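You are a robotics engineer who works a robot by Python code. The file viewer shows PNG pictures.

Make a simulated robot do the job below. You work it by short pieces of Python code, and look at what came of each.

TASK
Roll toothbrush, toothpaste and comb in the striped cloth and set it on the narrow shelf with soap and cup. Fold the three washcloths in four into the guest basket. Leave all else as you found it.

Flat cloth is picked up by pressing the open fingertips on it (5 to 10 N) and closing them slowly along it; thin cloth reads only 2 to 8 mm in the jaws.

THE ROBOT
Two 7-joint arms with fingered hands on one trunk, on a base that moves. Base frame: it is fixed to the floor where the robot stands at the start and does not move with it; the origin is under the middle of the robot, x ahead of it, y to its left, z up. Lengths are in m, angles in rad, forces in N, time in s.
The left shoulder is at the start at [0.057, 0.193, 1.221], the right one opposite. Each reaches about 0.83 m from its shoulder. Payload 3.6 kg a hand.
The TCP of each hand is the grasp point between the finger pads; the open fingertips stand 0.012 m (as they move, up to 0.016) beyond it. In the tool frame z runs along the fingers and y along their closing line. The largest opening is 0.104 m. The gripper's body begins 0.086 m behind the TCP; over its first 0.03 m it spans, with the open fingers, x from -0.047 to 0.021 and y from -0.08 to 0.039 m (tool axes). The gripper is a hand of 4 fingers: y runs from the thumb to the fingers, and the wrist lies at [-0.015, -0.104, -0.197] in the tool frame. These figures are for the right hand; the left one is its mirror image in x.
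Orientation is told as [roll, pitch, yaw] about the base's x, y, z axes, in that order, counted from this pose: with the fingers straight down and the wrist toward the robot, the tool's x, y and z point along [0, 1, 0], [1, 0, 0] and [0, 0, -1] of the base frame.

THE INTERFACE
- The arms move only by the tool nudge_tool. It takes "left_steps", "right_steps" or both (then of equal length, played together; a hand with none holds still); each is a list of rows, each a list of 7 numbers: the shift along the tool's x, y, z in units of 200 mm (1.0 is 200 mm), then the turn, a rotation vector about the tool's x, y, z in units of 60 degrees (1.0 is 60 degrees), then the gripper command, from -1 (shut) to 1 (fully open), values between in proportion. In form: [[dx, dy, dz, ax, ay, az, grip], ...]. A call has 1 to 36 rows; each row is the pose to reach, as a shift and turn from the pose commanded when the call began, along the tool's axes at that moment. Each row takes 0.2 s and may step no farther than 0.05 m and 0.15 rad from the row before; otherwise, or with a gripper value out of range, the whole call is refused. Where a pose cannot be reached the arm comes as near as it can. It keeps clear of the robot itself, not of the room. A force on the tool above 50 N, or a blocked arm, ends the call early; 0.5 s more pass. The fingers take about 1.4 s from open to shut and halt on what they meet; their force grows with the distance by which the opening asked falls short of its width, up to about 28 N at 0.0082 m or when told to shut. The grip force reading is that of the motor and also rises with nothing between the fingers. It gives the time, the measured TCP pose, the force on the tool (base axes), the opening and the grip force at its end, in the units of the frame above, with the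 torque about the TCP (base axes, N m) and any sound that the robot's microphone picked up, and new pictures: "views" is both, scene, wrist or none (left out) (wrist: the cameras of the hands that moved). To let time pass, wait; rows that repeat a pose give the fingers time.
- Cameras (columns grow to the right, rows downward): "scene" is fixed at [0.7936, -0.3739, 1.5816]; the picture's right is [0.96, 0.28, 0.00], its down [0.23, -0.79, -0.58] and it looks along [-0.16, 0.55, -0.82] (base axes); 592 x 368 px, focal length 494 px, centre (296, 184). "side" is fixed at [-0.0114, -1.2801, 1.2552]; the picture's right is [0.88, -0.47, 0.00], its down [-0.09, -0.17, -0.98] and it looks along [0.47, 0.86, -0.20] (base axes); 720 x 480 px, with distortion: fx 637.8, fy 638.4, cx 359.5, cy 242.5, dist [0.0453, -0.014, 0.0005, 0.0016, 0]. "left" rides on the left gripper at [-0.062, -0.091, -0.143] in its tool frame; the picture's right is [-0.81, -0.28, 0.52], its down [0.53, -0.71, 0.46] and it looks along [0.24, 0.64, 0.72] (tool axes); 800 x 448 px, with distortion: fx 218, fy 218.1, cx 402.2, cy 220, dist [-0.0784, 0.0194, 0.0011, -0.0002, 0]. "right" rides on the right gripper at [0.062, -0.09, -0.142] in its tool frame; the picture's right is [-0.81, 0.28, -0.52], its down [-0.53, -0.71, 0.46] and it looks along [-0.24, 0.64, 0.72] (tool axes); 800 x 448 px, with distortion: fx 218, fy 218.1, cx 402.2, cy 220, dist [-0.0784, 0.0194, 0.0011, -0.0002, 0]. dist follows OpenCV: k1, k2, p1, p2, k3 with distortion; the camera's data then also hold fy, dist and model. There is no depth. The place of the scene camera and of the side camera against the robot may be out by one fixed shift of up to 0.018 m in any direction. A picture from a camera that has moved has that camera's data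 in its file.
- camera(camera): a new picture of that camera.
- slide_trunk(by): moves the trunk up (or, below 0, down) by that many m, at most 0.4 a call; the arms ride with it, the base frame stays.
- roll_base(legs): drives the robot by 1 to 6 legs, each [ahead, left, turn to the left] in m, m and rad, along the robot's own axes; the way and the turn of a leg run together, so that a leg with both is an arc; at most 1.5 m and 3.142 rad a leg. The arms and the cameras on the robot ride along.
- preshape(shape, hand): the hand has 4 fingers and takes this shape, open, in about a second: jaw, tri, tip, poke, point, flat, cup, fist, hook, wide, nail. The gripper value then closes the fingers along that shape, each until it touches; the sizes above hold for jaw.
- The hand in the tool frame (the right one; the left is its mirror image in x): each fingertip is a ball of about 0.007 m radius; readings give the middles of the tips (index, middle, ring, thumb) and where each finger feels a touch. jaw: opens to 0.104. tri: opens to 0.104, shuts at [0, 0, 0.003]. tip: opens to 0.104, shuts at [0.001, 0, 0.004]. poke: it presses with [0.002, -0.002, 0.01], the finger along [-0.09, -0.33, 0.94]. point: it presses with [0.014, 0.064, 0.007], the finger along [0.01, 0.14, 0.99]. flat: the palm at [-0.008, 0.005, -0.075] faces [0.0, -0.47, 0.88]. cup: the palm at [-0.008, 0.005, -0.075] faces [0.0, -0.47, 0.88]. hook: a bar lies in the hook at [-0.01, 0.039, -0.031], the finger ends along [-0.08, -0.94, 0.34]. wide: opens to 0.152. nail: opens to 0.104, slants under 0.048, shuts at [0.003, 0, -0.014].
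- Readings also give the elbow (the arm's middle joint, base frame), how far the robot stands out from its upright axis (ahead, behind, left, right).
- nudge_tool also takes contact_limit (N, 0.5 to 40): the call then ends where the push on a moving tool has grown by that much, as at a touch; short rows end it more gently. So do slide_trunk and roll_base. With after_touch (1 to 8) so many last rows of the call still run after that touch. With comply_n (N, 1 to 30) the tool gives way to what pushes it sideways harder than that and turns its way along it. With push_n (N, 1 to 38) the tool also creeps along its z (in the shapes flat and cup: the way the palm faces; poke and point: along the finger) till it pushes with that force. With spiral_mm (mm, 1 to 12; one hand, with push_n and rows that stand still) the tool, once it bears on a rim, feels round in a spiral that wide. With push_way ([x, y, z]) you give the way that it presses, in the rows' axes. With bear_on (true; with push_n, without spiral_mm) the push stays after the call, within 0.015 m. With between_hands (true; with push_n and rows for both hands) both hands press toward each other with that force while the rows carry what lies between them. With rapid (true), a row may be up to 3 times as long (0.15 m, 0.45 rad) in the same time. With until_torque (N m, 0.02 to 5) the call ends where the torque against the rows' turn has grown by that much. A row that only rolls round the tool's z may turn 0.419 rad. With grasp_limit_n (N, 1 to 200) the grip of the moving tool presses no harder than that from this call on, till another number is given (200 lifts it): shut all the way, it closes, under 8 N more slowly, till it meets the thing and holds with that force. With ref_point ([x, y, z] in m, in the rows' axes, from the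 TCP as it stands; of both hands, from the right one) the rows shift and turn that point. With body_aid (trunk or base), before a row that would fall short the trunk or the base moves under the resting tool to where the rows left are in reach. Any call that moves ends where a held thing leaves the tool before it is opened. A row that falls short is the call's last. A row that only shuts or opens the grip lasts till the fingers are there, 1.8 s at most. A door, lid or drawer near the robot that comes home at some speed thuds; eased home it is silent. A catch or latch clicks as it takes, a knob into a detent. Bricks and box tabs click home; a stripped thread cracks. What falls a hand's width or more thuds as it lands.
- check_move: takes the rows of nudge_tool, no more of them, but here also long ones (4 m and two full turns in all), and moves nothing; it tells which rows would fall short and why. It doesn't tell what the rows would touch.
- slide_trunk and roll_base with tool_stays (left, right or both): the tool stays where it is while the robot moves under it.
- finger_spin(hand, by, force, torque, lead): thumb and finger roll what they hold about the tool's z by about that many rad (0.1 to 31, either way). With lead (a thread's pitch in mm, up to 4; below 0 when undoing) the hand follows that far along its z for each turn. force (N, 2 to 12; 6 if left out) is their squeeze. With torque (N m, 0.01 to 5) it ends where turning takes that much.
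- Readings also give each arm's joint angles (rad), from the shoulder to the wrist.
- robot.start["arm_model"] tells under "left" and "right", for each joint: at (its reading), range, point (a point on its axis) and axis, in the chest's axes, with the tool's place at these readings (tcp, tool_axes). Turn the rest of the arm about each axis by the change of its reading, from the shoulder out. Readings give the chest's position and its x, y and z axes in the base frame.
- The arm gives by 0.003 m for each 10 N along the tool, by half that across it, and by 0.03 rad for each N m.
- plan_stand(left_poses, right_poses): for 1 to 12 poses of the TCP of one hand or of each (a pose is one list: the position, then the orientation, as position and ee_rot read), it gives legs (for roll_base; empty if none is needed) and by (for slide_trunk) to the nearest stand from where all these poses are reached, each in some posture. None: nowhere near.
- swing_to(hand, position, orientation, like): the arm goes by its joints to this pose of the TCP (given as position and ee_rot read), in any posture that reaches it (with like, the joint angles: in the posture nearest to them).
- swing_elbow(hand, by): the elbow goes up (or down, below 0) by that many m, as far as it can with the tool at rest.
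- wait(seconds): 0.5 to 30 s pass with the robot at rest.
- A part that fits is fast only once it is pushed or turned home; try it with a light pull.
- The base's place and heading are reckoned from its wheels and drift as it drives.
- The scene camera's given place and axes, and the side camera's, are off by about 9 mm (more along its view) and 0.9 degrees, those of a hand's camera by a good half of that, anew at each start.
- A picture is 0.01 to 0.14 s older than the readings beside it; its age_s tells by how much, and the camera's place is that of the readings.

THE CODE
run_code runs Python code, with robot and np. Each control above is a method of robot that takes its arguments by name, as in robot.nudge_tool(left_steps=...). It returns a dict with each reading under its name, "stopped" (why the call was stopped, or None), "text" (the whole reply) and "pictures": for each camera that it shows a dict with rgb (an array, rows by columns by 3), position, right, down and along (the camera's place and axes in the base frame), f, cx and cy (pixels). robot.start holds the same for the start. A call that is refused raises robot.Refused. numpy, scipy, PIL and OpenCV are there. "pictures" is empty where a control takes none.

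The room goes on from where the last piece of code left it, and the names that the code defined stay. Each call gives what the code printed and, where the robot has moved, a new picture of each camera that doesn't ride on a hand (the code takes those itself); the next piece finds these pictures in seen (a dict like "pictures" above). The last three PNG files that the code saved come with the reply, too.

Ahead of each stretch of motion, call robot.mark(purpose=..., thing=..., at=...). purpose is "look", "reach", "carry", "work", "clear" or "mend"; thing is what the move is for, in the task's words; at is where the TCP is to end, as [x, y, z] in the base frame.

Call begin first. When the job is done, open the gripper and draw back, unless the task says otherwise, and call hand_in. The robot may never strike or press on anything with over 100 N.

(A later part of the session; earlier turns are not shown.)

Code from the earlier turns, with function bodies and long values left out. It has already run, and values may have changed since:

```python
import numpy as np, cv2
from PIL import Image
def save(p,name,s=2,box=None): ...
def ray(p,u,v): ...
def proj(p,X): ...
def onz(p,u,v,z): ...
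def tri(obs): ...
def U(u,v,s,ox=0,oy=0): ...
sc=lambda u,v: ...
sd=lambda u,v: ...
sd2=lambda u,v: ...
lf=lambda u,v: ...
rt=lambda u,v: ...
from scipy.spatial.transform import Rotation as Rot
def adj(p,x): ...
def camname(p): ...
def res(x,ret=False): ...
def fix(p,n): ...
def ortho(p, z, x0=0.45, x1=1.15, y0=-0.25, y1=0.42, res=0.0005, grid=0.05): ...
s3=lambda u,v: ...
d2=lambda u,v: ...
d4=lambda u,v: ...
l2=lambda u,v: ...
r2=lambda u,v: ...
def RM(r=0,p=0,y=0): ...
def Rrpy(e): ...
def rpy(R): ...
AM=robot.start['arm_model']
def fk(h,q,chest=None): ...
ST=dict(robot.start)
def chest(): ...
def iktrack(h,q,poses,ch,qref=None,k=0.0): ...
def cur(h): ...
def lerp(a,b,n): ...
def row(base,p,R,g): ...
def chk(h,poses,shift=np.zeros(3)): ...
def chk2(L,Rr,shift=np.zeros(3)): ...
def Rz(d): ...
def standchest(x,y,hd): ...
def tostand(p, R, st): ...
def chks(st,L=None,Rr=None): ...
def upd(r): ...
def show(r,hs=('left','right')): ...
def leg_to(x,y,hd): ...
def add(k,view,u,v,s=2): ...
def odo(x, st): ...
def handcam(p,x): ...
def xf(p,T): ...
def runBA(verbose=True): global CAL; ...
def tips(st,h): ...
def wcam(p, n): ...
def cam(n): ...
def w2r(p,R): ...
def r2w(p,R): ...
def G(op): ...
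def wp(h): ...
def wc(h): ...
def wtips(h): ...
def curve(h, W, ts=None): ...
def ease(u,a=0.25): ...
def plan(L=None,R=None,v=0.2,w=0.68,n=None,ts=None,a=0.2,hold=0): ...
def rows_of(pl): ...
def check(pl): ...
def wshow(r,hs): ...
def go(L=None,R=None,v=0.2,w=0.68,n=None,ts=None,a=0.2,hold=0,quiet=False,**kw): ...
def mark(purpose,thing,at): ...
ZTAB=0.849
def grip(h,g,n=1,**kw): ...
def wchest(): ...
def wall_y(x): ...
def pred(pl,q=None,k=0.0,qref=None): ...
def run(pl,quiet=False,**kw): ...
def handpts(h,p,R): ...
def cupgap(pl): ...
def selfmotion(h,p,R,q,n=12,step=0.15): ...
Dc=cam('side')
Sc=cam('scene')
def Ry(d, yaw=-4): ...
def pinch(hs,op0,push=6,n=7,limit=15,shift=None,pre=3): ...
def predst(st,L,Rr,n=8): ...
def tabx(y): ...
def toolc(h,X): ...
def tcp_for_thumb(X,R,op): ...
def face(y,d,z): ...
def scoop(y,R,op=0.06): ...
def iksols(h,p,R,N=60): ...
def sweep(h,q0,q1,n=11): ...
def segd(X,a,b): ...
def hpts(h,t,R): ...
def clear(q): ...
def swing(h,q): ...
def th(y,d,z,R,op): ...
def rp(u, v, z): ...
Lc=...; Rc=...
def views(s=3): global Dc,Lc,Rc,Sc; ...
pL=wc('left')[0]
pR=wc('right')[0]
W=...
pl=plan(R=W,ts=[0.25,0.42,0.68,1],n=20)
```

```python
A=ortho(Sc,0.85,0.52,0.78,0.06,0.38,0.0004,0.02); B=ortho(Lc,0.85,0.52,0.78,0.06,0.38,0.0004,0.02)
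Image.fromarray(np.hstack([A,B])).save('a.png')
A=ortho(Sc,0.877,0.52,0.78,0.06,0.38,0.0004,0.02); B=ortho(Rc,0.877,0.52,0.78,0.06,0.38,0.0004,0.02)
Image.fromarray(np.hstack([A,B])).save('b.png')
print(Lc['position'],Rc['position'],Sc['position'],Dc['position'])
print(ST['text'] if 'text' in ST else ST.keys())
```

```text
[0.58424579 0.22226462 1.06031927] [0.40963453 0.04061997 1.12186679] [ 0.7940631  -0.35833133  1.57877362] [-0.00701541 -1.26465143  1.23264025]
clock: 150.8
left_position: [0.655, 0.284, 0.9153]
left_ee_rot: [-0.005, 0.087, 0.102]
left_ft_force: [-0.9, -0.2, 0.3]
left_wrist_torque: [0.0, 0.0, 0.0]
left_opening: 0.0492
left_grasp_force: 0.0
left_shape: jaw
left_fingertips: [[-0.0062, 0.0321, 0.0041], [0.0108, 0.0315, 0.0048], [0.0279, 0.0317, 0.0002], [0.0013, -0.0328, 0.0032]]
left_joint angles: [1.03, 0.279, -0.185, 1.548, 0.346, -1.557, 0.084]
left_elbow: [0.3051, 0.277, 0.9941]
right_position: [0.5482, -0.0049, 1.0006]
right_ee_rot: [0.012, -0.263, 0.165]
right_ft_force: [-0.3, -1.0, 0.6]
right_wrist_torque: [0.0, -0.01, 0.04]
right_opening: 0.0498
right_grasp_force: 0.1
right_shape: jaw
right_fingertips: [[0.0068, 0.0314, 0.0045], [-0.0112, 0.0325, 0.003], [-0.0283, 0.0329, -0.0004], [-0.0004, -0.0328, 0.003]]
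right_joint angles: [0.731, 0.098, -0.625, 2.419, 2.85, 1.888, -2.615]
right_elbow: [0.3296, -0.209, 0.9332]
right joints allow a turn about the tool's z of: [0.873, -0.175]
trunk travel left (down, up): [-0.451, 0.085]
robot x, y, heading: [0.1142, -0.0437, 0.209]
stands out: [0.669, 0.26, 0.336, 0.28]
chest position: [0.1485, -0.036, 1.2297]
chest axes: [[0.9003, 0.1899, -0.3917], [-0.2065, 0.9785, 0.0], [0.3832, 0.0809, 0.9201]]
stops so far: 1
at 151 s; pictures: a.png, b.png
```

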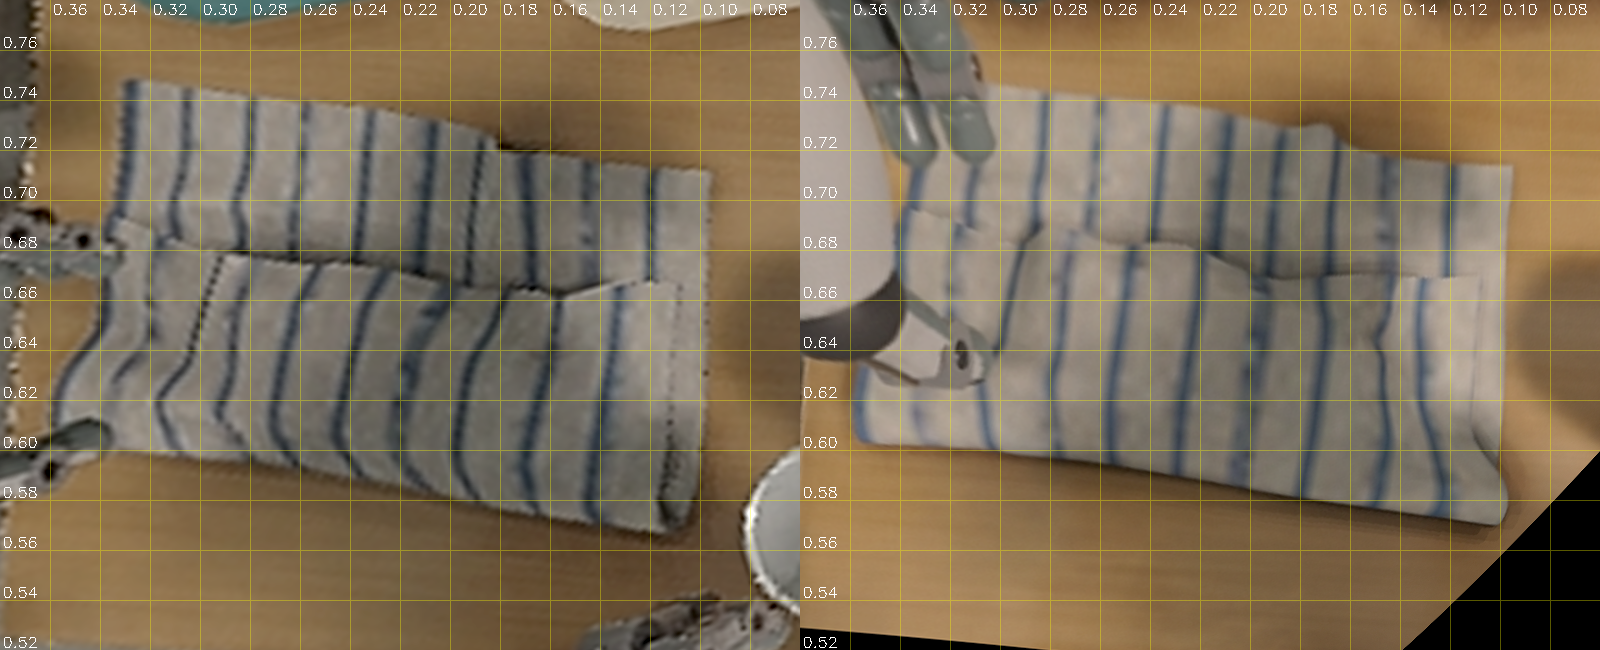

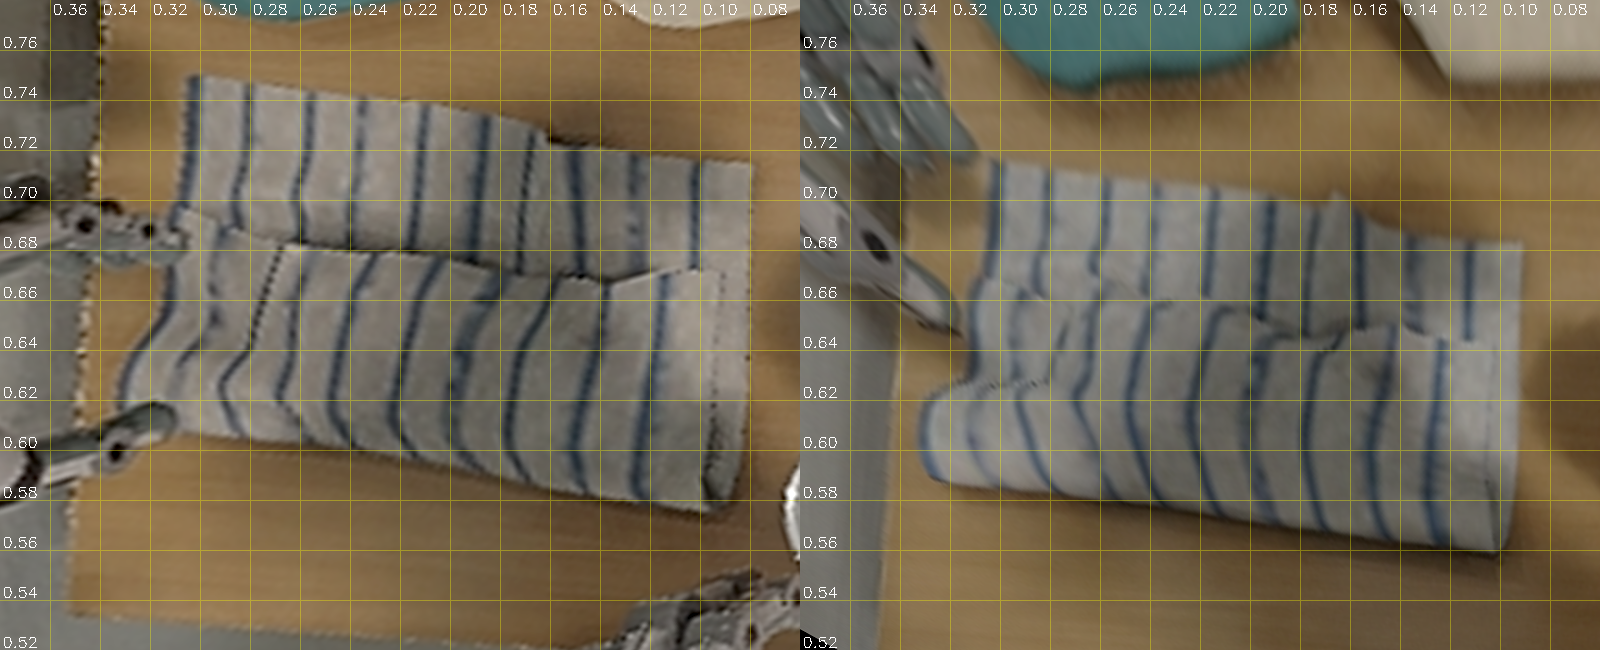

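```python
from scipy import ndimage as ndi
def orthof(p,F,z,x0,x1,y0,y1,res):
    xs=np.arange(x1,x0,-res); ys=np.arange(y1,y0,-res)
    XX,YY=np.meshgrid(xs,ys,indexing='ij')
    Q=np.stack([XX.ravel(),YY.ravel(),np.full(XX.size,z)],1); uv=proj(p,Q)
    return cv2.remap(F,uv[:,0].reshape(XX.shape).astype('f4'),uv[:,1].reshape(XX.shape).astype('f4'),cv2.INTER_LINEAR),xs,ys
def feat(p):
    im=p['rgb'].astype('f4'); return np.log(im[...,0]+5)
def sweepz(cams,box,zs=np.arange(0.846,0.892,0.001),res=0.001,win=(3,12)):
    Cs=[]
    for z in zs:
        Is=[]
        for p in cams:
            I,xs,ys=orthof(p,feat(p),z,*box,res); I=ndi.gaussian_filter(I,1); I=I-ndi.gaussian_filter(I,(2,8)); I=I/np.sqrt(ndi.gaussian_filter(I*I,win)+1e-4); Is.append(I)
        c=0;k=0
        for i in range(len(Is)):
            for j in range(i): c=c+ndi.gaussian_filter(Is[i]*Is[j],win);k+=1
        Cs.append(c/k)
    Cs=np.array(Cs); return zs[Cs.argmax(0)],Cs.max(0),xs,ys
Z,Cq,xs,ys=sweepz([Sc,Lc],(0.55,0.76,0.08,0.36),zs=np.arange(0.846,0.888,0.001),win=(2,9))
for y in (0.14,0.18,0.20,0.22,0.24,0.26,0.29):
    j=np.argmin(abs(ys-y)); print(y,' '.join('%d:%d%s'%(round(xs[i]*1000),round((Z[i,j]-ZTAB)*1000),'' if Cq[i,j]>0.7 else '?') for i in range(len(xs)-25,20,-7)))
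im=cv2.applyColorMap(np.clip((Z-0.846)/0.042*255,0,255).astype('u1'),cv2.COLORMAP_JET)[...,::-1]*(np.clip(Cq,0,1)[...,None]>0.5)
Image.fromarray(cv2.resize(im.astype('u1'),None,fx=4,fy=4,interpolation=cv2.INTER_NEAREST)).save('a.png')
Image.fromarray(cv2.resize(Sc['rgb'],None,fx=2.5,fy=2.5,interpolation=cv2.INTER_CUBIC)).save('b.png')
```

```text
0.14 575:15 582:19 589:19 596:-3 603:-3 610:35? 617:32? 624:31 631:29 638:27 645:25? 652:25 659:32 666:31 673:0 680:0 687:21 694:22 701:0 708:1 715:1? 722:23? 729:12? 736:39?
0.18 575:8? 582:11 589:15? 596:20 603:23 610:24 617:24 624:24 631:24 638:23 645:20 652:14 659:10 666:34 673:0 680:25 687:25 694:25 701:25 708:26 715:3? 722:33? 729:38? 736:-3?
0.2 575:28? 582:9? 589:11? 596:17? 603:21 610:24 617:24 624:24 631:22 638:23 645:20 652:17 659:12 666:7 673:39? 680:1 687:1 694:0 701:0 708:0 715:0 722:0 729:-1 736:22?
0.22 575:25? 582:9? 589:9 596:13? 603:18 610:23 617:23 624:23 631:22 638:22 645:20 652:19 659:18 666:14 673:17? 680:-1? 687:-2 694:-2 701:-2 708:-2 715:-2 722:-2 729:-1 736:38?
0.24 575:26? 582:16? 589:9? 596:11? 603:17? 610:21 617:23 624:22 631:22 638:22 645:21 652:20 659:19 666:15 673:11 680:32? 687:-2 694:-3 701:-3 708:-2 715:-2 722:-2 729:-2 736:-2?
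0.26 575:10? 582:24? 589:9? 596:9 603:14 610:19 617:21 624:22 631:21 638:21 645:20 652:19 659:19 666:15 673:10? 680:25? 687:31 694:-1 701:-2 708:-3 715:-3 722:-3 729:-3? 736:-2
0.29 575:23? 582:24? 589:6? 596:9? 603:11 610:14 617:18 624:18 631:16? 638:12? 645:11? 652:9? 659:8? 666:6? 673:3? 680:-3? 687:-3? 694:-1 701:-1 708:-3 715:-3 722:-3 729:-3 736:-3
at 151 s; pictures: a.png, b.png
```

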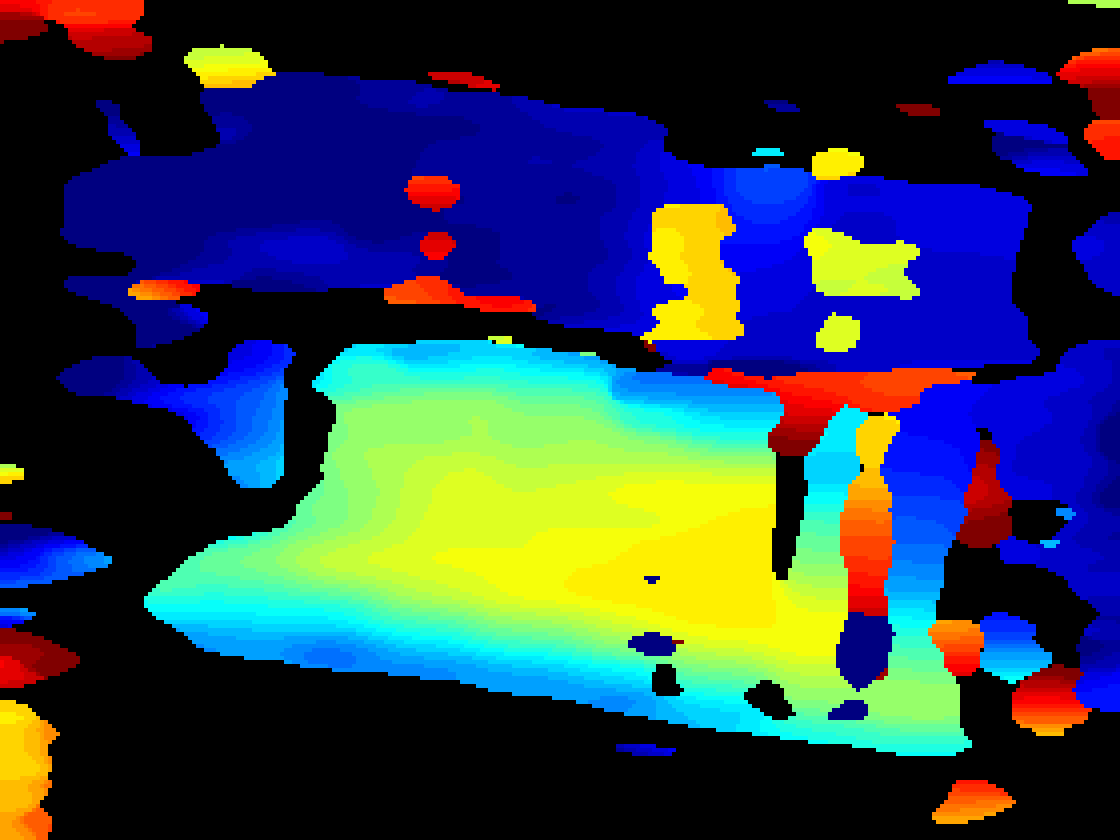

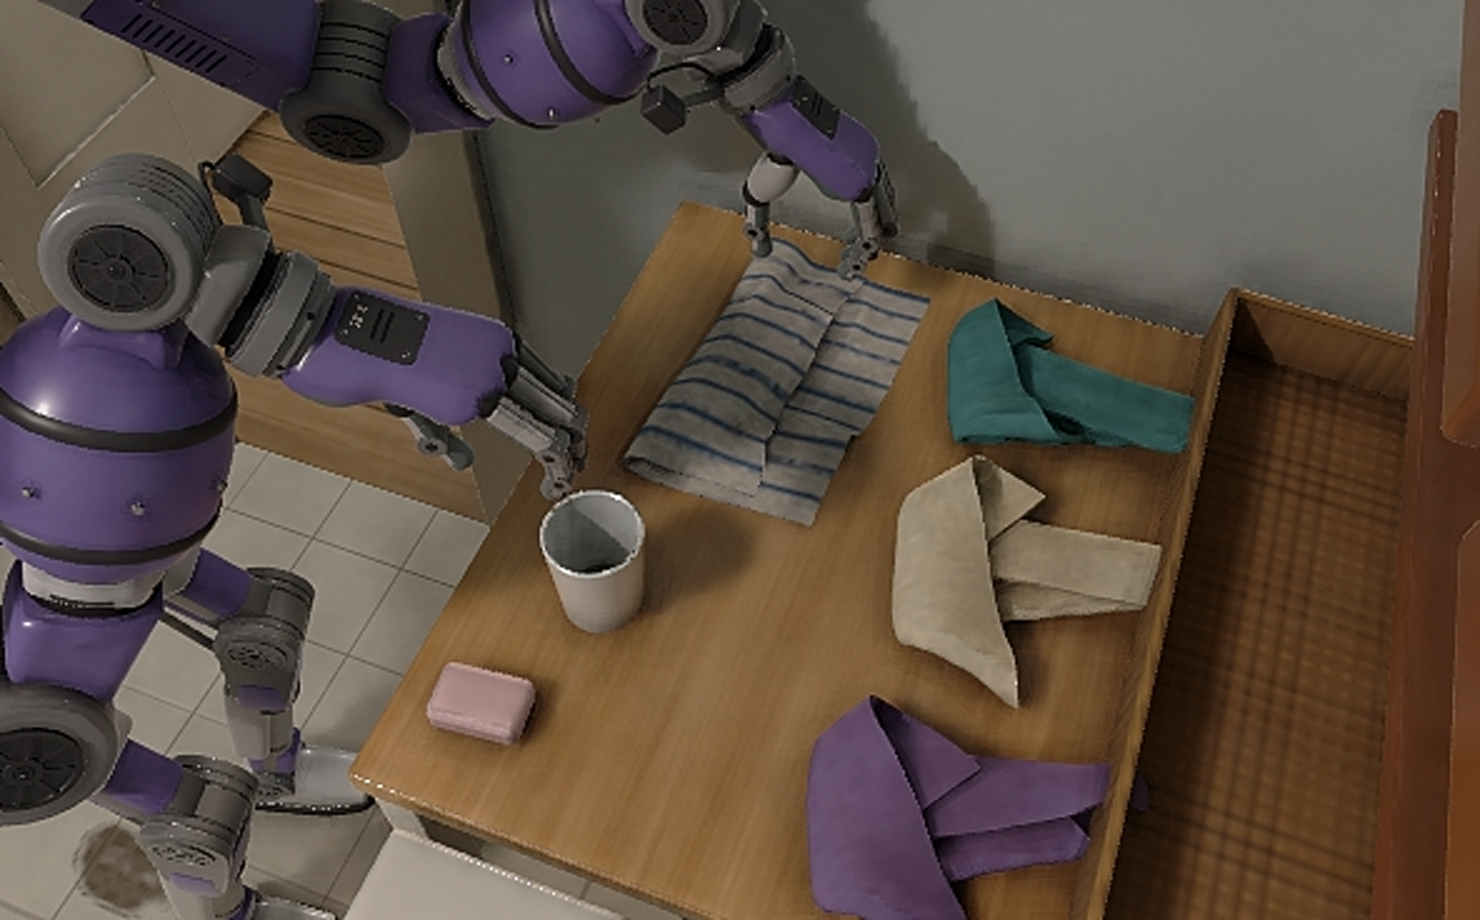

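```python
print(np.round(AM['left']['range'],2).tolist()); print(np.round(AM['right']['range'],2).tolist())
Wl=[((0.62,0.222,0.868),RM(0,-18,-5)),((0.63,0.222,0.875),RM(0,20,-5)),((0.63,0.222,0.878),RM(0,45,-5)),((0.65,0.222,0.89),RM(0,48,-5)),((0.63,0.222,0.88),RM(0,55,-5))]
for st in [(0.1142,-0.0437,12),(0.17,-0.04,8),(0.21,-0.04,5),(0.21,-0.02,0)]:
    print(st); predst(st,Wl,None); print(chks(st,Wl))
```

```text
[[-1.15, 2.97], [-0.4, 2.57], [-2.57, 2.57], [0.03, 2.51], [-2.86, 2.86], [-2.01, 2.01], [-3.0, 3.0]]
[[-1.15, 2.97], [-0.4, 2.57], [-2.57, 2.57], [0.03, 2.51], [-2.86, 2.86], [-2.01, 2.01], [-3.0, 3.0]]
(0.1142, -0.0437, 12)
   l [0.62  0.222 0.868] [ 0.57  0.29 -0.17  1.89  0.37 -1.03 -0.03] err 0.000 elb [0.19 0.26 0.93] gap 0.082
   l [0.63  0.222 0.875] [ 1.09  0.2  -0.33  1.4   0.39 -1.7   0.01] err 0.000 elb [0.33 0.26 1.  ] gap 0.074
   l [0.63  0.222 0.878] [ 1.47  0.04 -0.43  0.63  0.38 -1.79 -0.09] err 0.000 elb [0.41 0.22 1.1 ] gap 0.104
   l [0.65  0.222 0.89 ] [ 1.63 -0.03 -0.44  0.33  0.36 -1.72 -0.14] err 0.017 elb [0.44 0.19 1.18] gap 0.136
   l [0.63  0.222 0.88 ] [ 1.6  -0.03 -0.46  0.33  0.35 -1.81 -0.14] err 0.027 elb [0.44 0.18 1.17] gap 0.138
left hand would fall short: row 4, 5 (row 4: the arm is stretched; short by 0.012 m and 0.035 rad; the last pose is in reach with the trunk moved by -0.05 m; with body_aid the robot looks for a place from which the rows are in reach)
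(0.17, -0.04, 8)
   l [0.62  0.222 0.868] [ 0.33  0.35 -0.05  2.13  0.37 -1.04  0.02] err 0.000 elb [0.19 0.27 0.93] gap 0.071
   l [0.63  0.222 0.875] [ 0.88  0.33 -0.24  1.75  0.44 -1.82  0.09] err 0.000 elb [0.34 0.28 0.97] gap 0.052
   l [0.63  0.222 0.878] [ 1.2   0.31 -0.5   1.25  0.6  -2.01  0.13] err 0.000 elb [0.42 0.28 1.03] gap 0.048
   l [0.65  0.222 0.89 ] [ 1.32  0.25 -0.53  1.05  0.59 -2.    0.08] err 0.000 elb [0.44 0.26 1.06] gap 0.060
   l [0.63  0.222 0.88 ] [ 1.36  0.29 -0.68  0.97  0.74 -2.01  0.13] err 0.000 elb [0.45 0.27 1.06] gap 0.053
every row is in reach
(0.21, -0.04, 5)
   l [0.62  0.222 0.868] [ 0.13  0.38  0.07  2.27  0.39 -1.01  0.03] err 0.000 elb [0.19 0.27 0.94] gap 0.068
   l [0.63  0.222 0.875] [ 0.72  0.42 -0.16  1.96  0.49 -1.86  0.16] err 0.000 elb [0.35 0.29 0.96] gap 0.036
   l [0.63  0.222 0.878] [ 1.1   0.53 -0.58  1.53  0.83 -2.01  0.33] err 0.000 elb [0.43 0.32 1.02] gap 0.001
   l [0.65  0.222 0.89 ] [ 1.22  0.51 -0.67  1.38  0.89 -2.01  0.31] err 0.000 elb [0.46 0.31 1.05] gap 0.006
   l [0.63  0.222 0.88 ] [ 1.27  0.54 -0.81  1.32  1.01 -2.01  0.35] err 0.000 elb [0.46 0.32 1.06] gap -0.000
every row is in reach
(0.21, -0.02, 0)
   l [0.62  0.222 0.868] [ 0.03  0.36  0.11  2.34  0.32 -1.    0.1 ] err 0.000 elb [0.19 0.29 0.94] gap 0.050
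   l [0.63  0.222 0.875] [ 0.64  0.45 -0.1   2.04  0.49 -1.88  0.21] err 0.000 elb [0.36 0.31 0.95] gap 0.020
   l [0.63  0.222 0.878] [ 1.03  0.61 -0.54  1.63  0.89 -2.01  0.42] err 0.000 elb [0.44 0.34 1.02] gap -0.022
   l [0.65  0.222 0.89 ] [ 1.16  0.6  -0.64  1.48  0.95 -2.01  0.41] err 0.000 elb [0.46 0.34 1.04] gap -0.018
   l [0.63  0.222 0.88 ] [ 1.2   0.63 -0.77  1.43  1.07 -2.01  0.44] err 0.000 elb [0.47 0.34 1.05] gap -0.023
every row is in reach
at 151 s; pictures: scene, side
```

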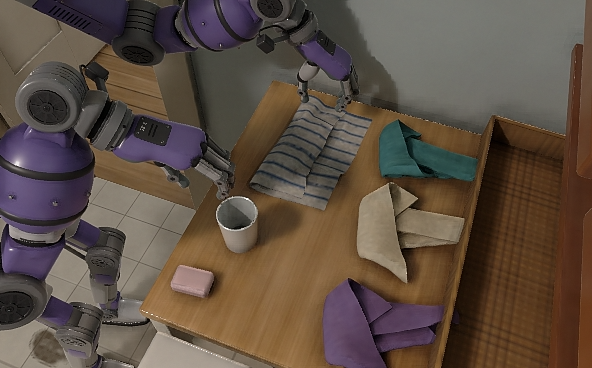

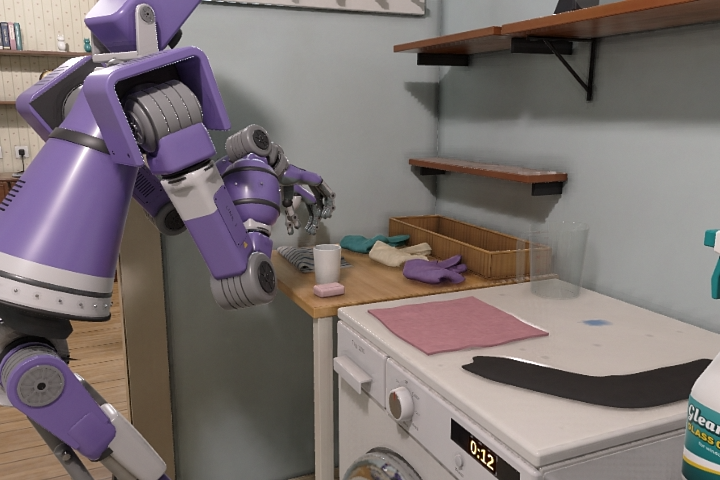

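```python
def tpose(xt,zt,y,pitch,op,yaw=-5):
    R=RM(0,pitch,yaw); tl=np.array([0,-(op/2+0.0078),0.003])
    return (np.array([xt,y,ZTAB+zt])-R@tl,R,G(op))
Y0=0.219
W=[tpose(0.577,0.034,Y0+0.008,-12,0.072),tpose(0.576,0.009,Y0,-13,0.072),tpose(0.587,0.0085,Y0,-16,0.050)]
pl=plan(L=W,v=0.15,ts=[0.45,0.75,1.0])
print(len(pl['left'])); pred(pl); 
for w in W: print(w[0].round(4), (w[0]+w[1]@[0,(w[2]+1)/2*0.052+0.0078,0.004]).round(4))
if check(pl):
    mark('reach','striped cloth',W[-1][0])
    r=run(pl,grasp_limit_n=5)
    p,R,_=tpose(0.592,0.0085,Y0,-16,0.041)
    r=run({'left':[(p,R,-1)]*3},grasp_limit_n=5)
    print(wtips('left').round(4))
views()
```

```text
9
left end q [ 0.59  0.27 -0.18  1.9   0.35 -1.09 -0.02] err 0.0002 elbow end [0.193 0.254 0.931] min wall gap elbow 0.052 wrist 0.030 min elbow z 0.931
[0.6191 0.2233 0.895 ] [0.6626 0.2195 0.9002]
[0.6178 0.2153 0.8708] [0.6613 0.2115 0.8767]
[0.6176 0.2163 0.8694] [0.6501 0.2135 0.8746]
check 9 rows: every row is in reach
t 153.0 stopped: None
  l [0.6162 0.216  0.871 ] rpy [ -0.2 -15.8  -4.9] F [-0.2, -0.4, 3.8] op 0.053 gf 5.0 elb [0.196 0.257 0.931] q [ 0.59  0.28 -0.18  1.9   0.35 -1.1  -0.01]
  | left_touch: [-, -, -, [-0.0041, -0.0379, 0.0122]]
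  | left joints allow a turn about the tool's z of: [3.491, -1.222]
t 154.2 stopped: None
  l [0.6172 0.2176 0.869 ] rpy [ -0.2 -15.8  -4.9] F [0.6, -0.8, 1.7] op 0.0361 gf 5.7 elb [0.196 0.257 0.931] q [ 0.59  0.28 -0.18  1.9   0.35 -1.1  -0.01]
  | left_mean force: [0.25, 0.06, 1.75]
  | left_touch: [-, -, -, [-0.0001, -0.018, 0.0049]]
  | right_mean force: [-0.07, -0.02, 0.27]
  | left joints allow a turn about the tool's z of: [3.491, -1.222]
[[0.6419 0.2099 0.871 ]
 [0.6427 0.2266 0.8729]
 [0.6416 0.2439 0.8741]
 [0.5935 0.2203 0.8597]]
at 154 s; pictures: scene, side, a.png, b.png, c.png
```

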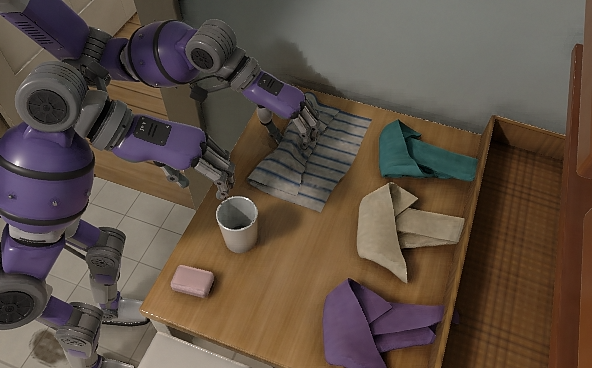

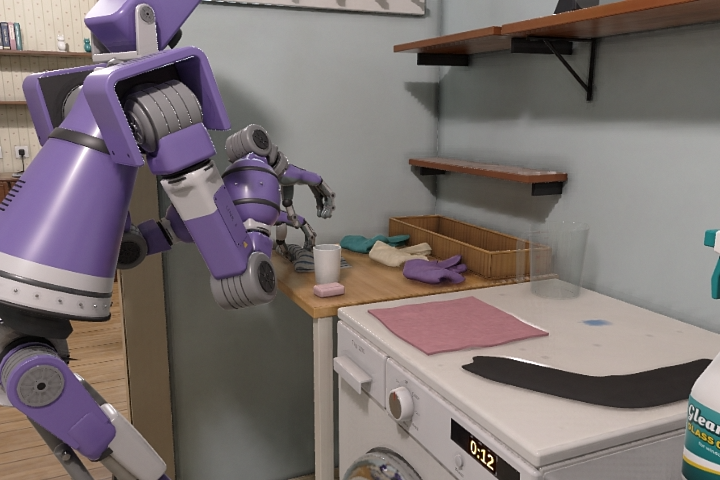

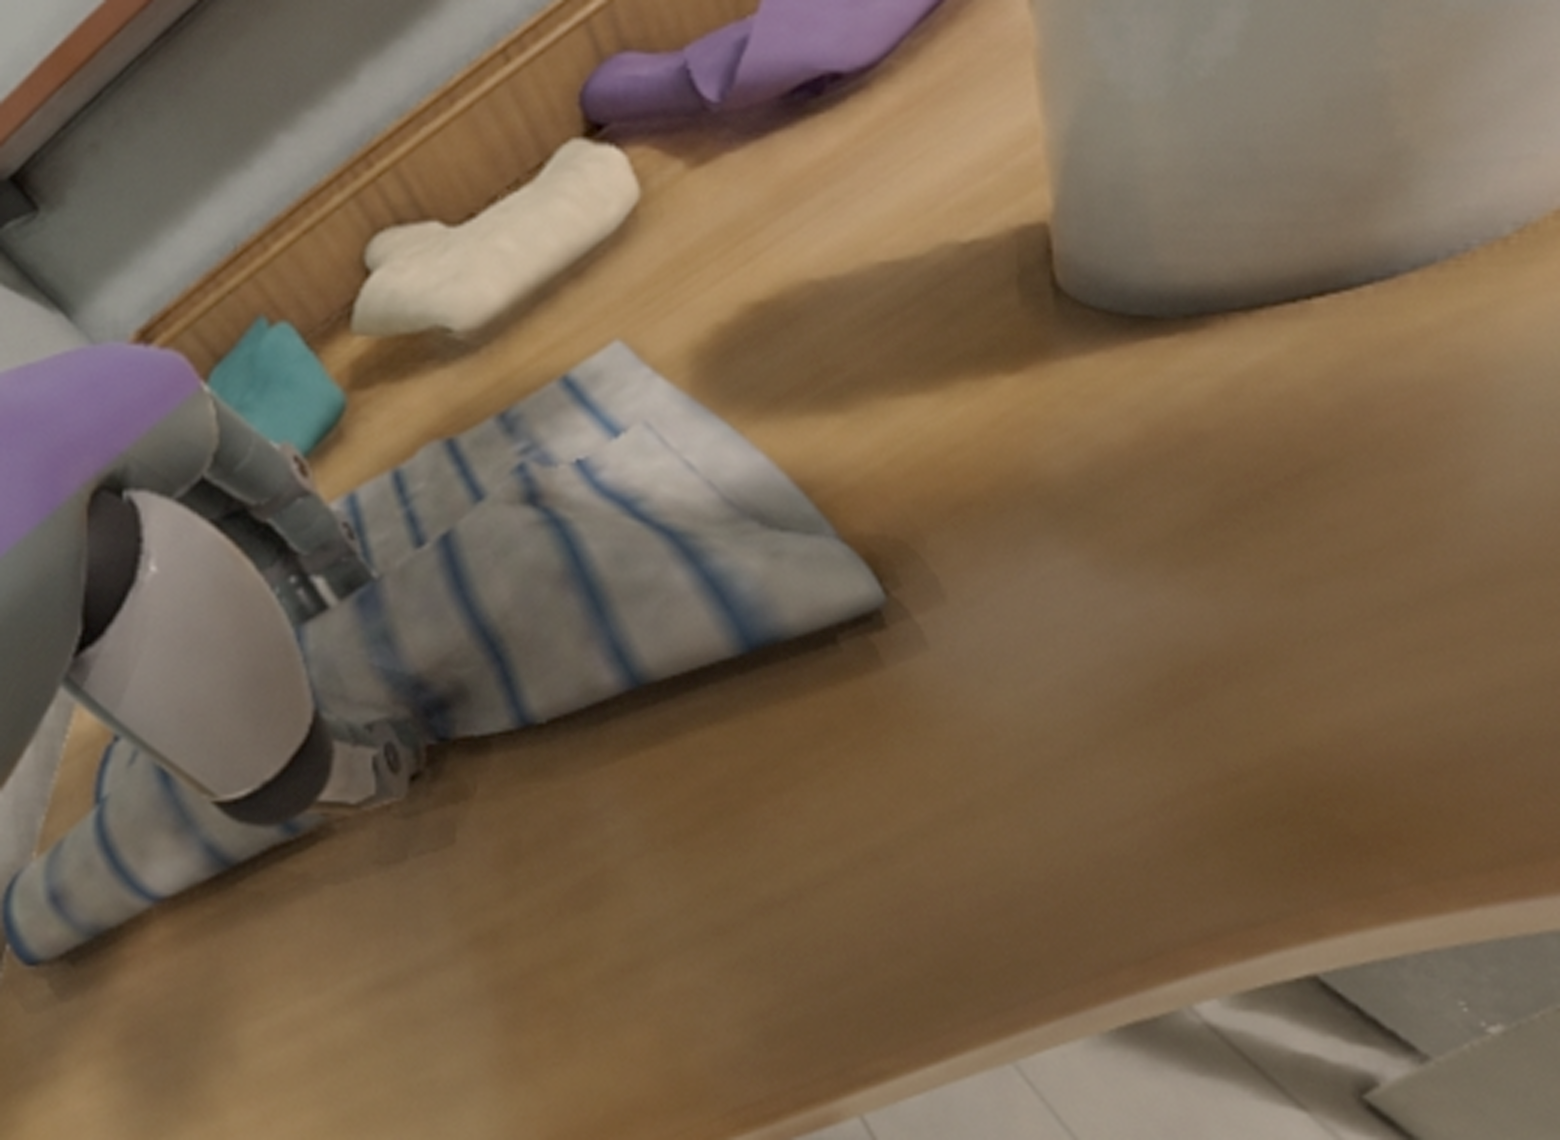

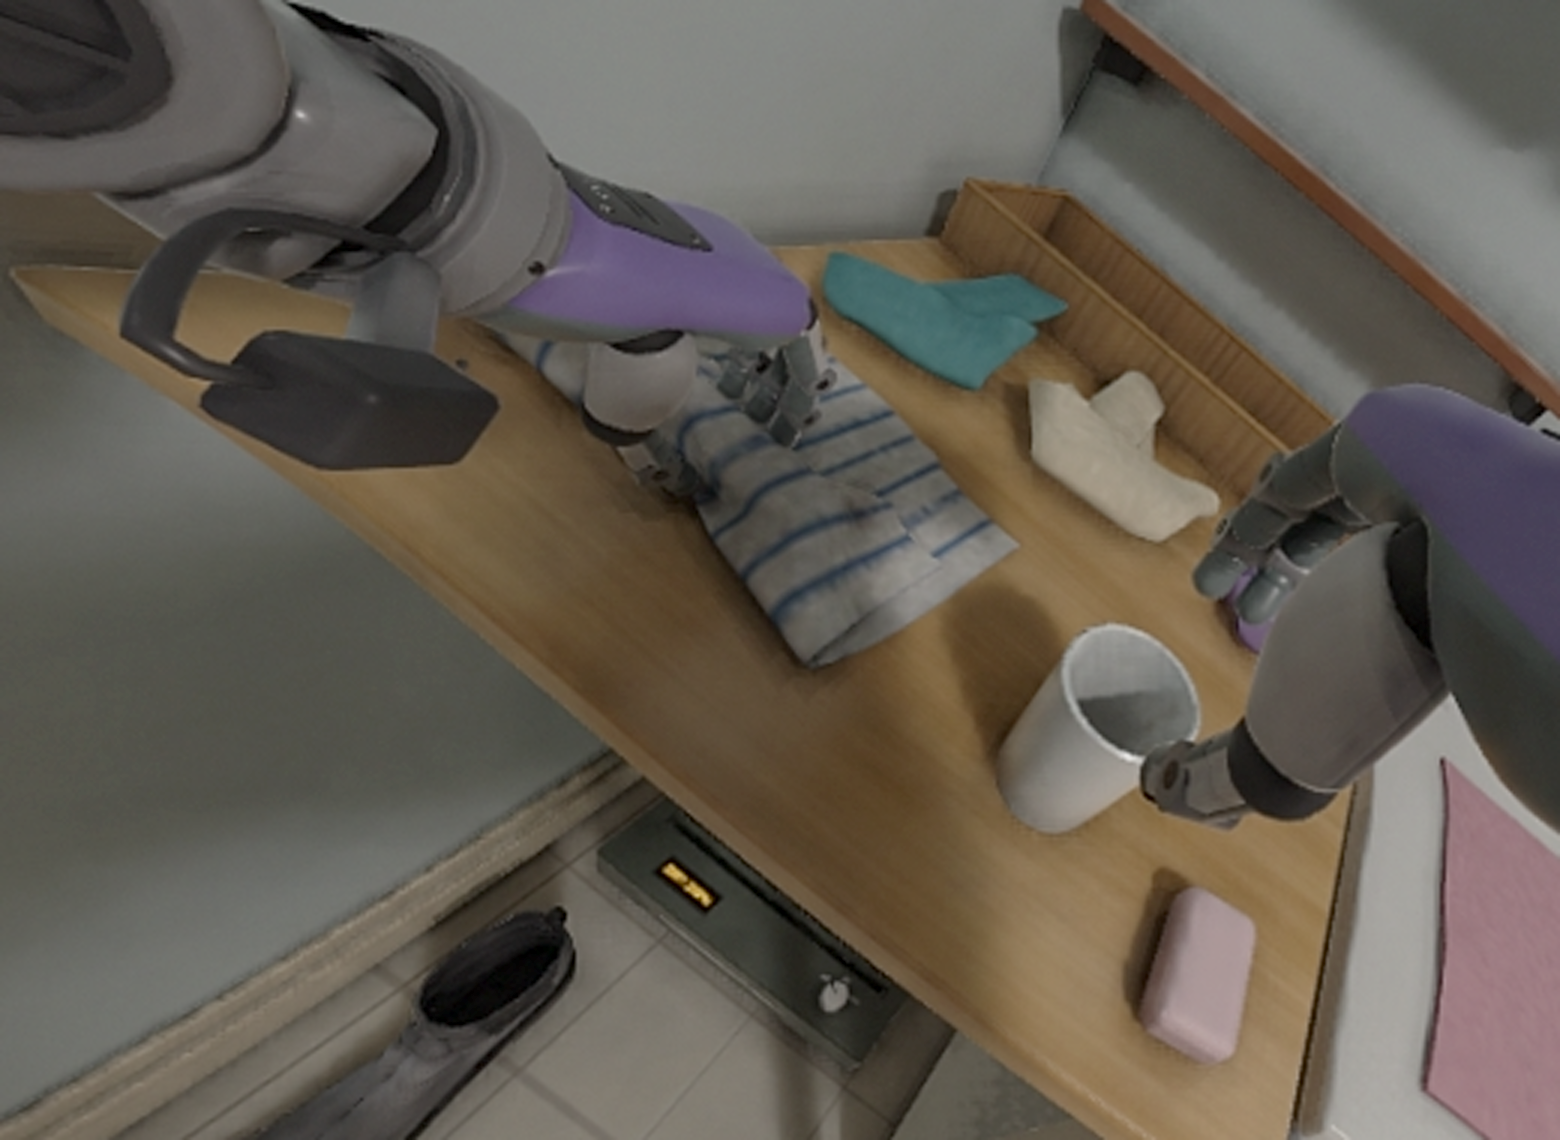

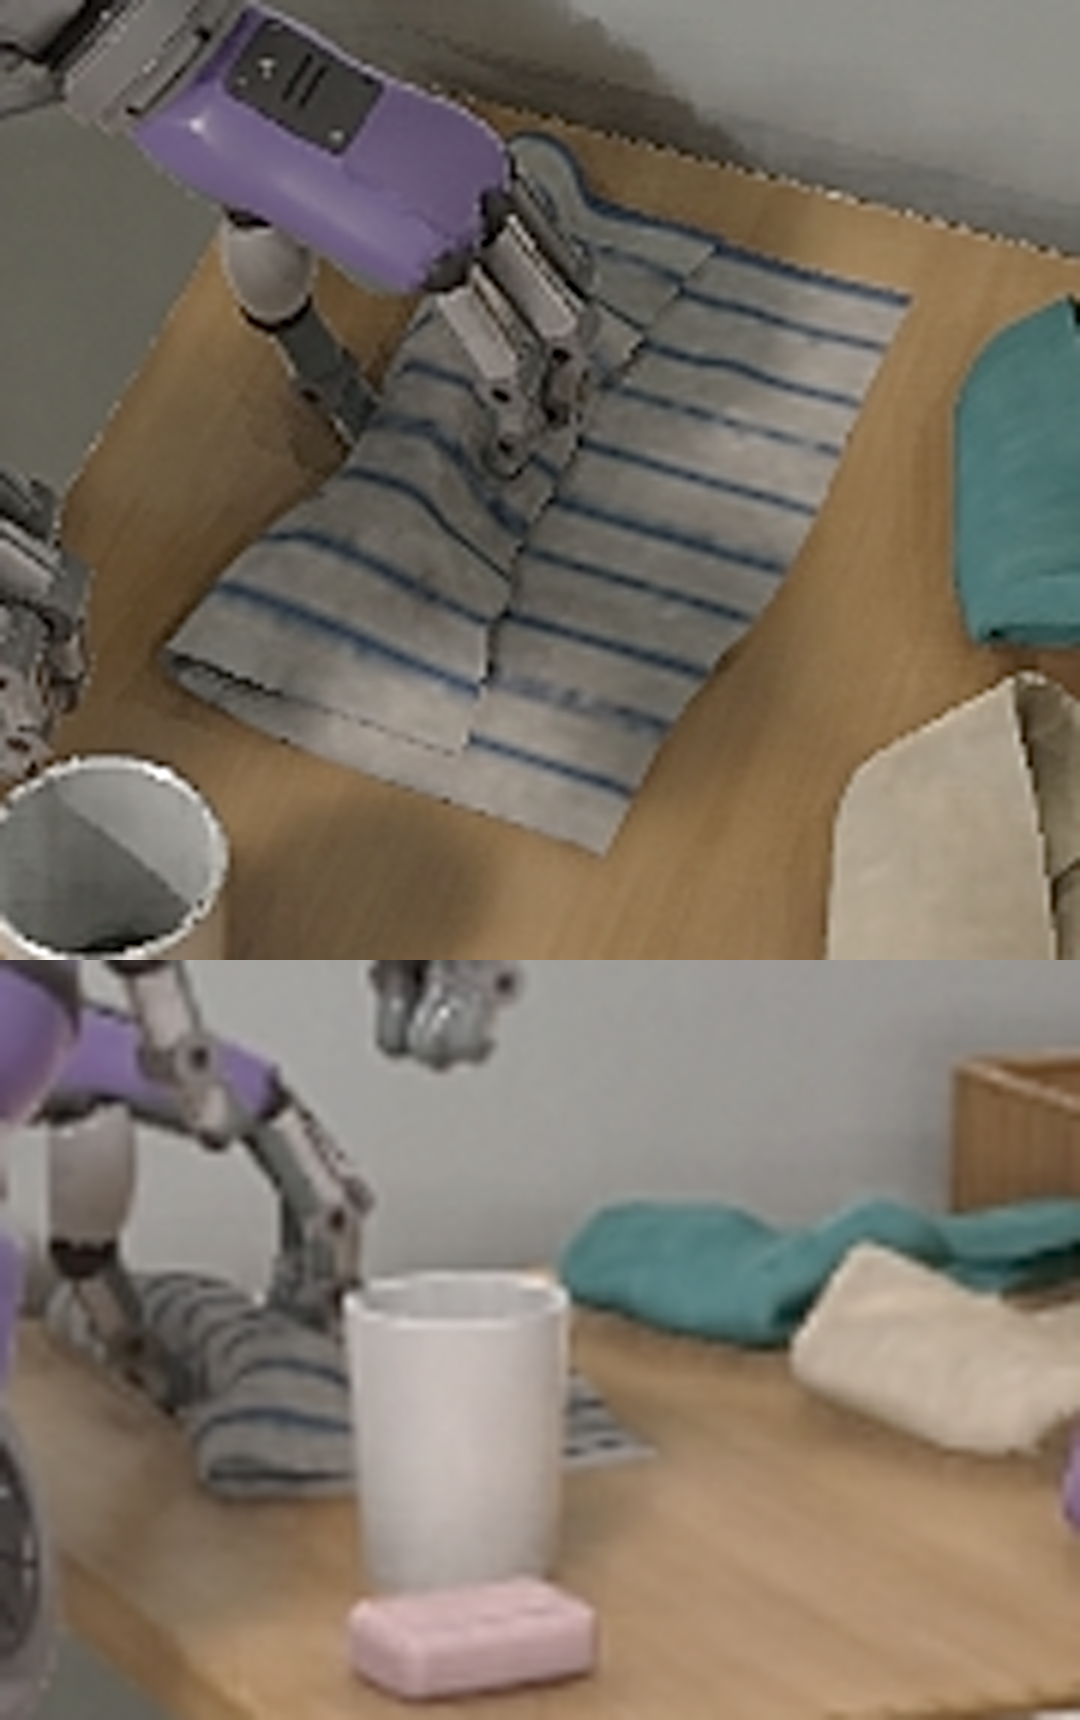

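```python
def rollplan(pitch1,pivx,back,n=12,yaw=-5,zmin=0.009,extra=0.0):
    p0,R0=wc('left'); pm,Rm=wp('left'); tl=np.array(ST['left_fingertips'])
    u=Rz(yaw)@[1,0,0]; ax=Rz(yaw)@[0,1,0]
    piv=pm+u*(pivx-pm[0]); piv[2]=ZTAB+0.001
    pit0=np.degrees(rpy(R0))[1]; out=[]
    for s in ease(np.arange(1,n+1)/n,0.2):
        D=Rot.from_rotvec(ax*np.radians((pitch1-pit0)*s)).as_matrix()
        p=piv+D@(pm-piv)-u*back*s; R=D@R0
        zt=(p+tl@R.T)[:,2].min()-ZTAB
        p=p+[0,0,max(0,zmin-zt,extra*s)]
        out.append((p,R,-1))
    return {'left':out}
pl=rollplan(48,0.635,0.035,n=11,extra=0.004)
for p,R,g in pl['left'][1::2]+pl['left'][-1:]: print(p.round(4),((p+np.array(ST['left_fingertips'])@R.T)[[0,3]][:,[0,2]]-[0,ZTAB]).round(4).tolist())
pred(pl)
if check(pl):
    mark('work','striped cloth',pl['left'][-1][0])
    r=run(pl); print(wtips('left').round(4))
views()
```

```text
[0.6159 0.2177 0.8713] [[0.6406, 0.0214], [0.5913, 0.0158]]
[0.6137 0.2179 0.8754] [[0.6374, 0.0193], [0.5883, 0.0263]]
[0.6122 0.218  0.878 ] [[0.6333, 0.016], [0.5875, 0.0353]]
[0.6108 0.2182 0.879 ] [[0.6279, 0.0119], [0.5885, 0.0423]]
[0.6095 0.2183 0.8794] [[0.6225, 0.009], [0.5903, 0.0472]]
[0.6093 0.2183 0.8798] [[0.6217, 0.009], [0.5906, 0.0481]]
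left end q [ 1.41  0.06 -0.43  0.76  0.39 -1.89 -0.06] err 0.0001 elbow end [0.398 0.224 1.078] min wall gap elbow 0.071 wrist 0.079 min elbow z 0.933
check 11 rows: every row is in reach
t 157.1 stopped: None
  l [0.6094 0.2182 0.8802] rpy [-0.3 47.8 -5. ] F [-0.2, 0.6, -0.2] op 0.0243 gf 5.2 elb [0.399 0.244 1.087] q [ 1.46  0.14 -0.67  0.77  0.65 -1.85  0.04]
  | left joints allow a turn about the tool's z of: [0.349, -1.047]
[[0.6182 0.2111 0.8647]
 [0.6208 0.2284 0.8637]
 [0.6219 0.2435 0.8686]
 [0.5991 0.2191 0.8913]]
at 157 s; pictures: scene, side, a.png, b.png, c.png
```

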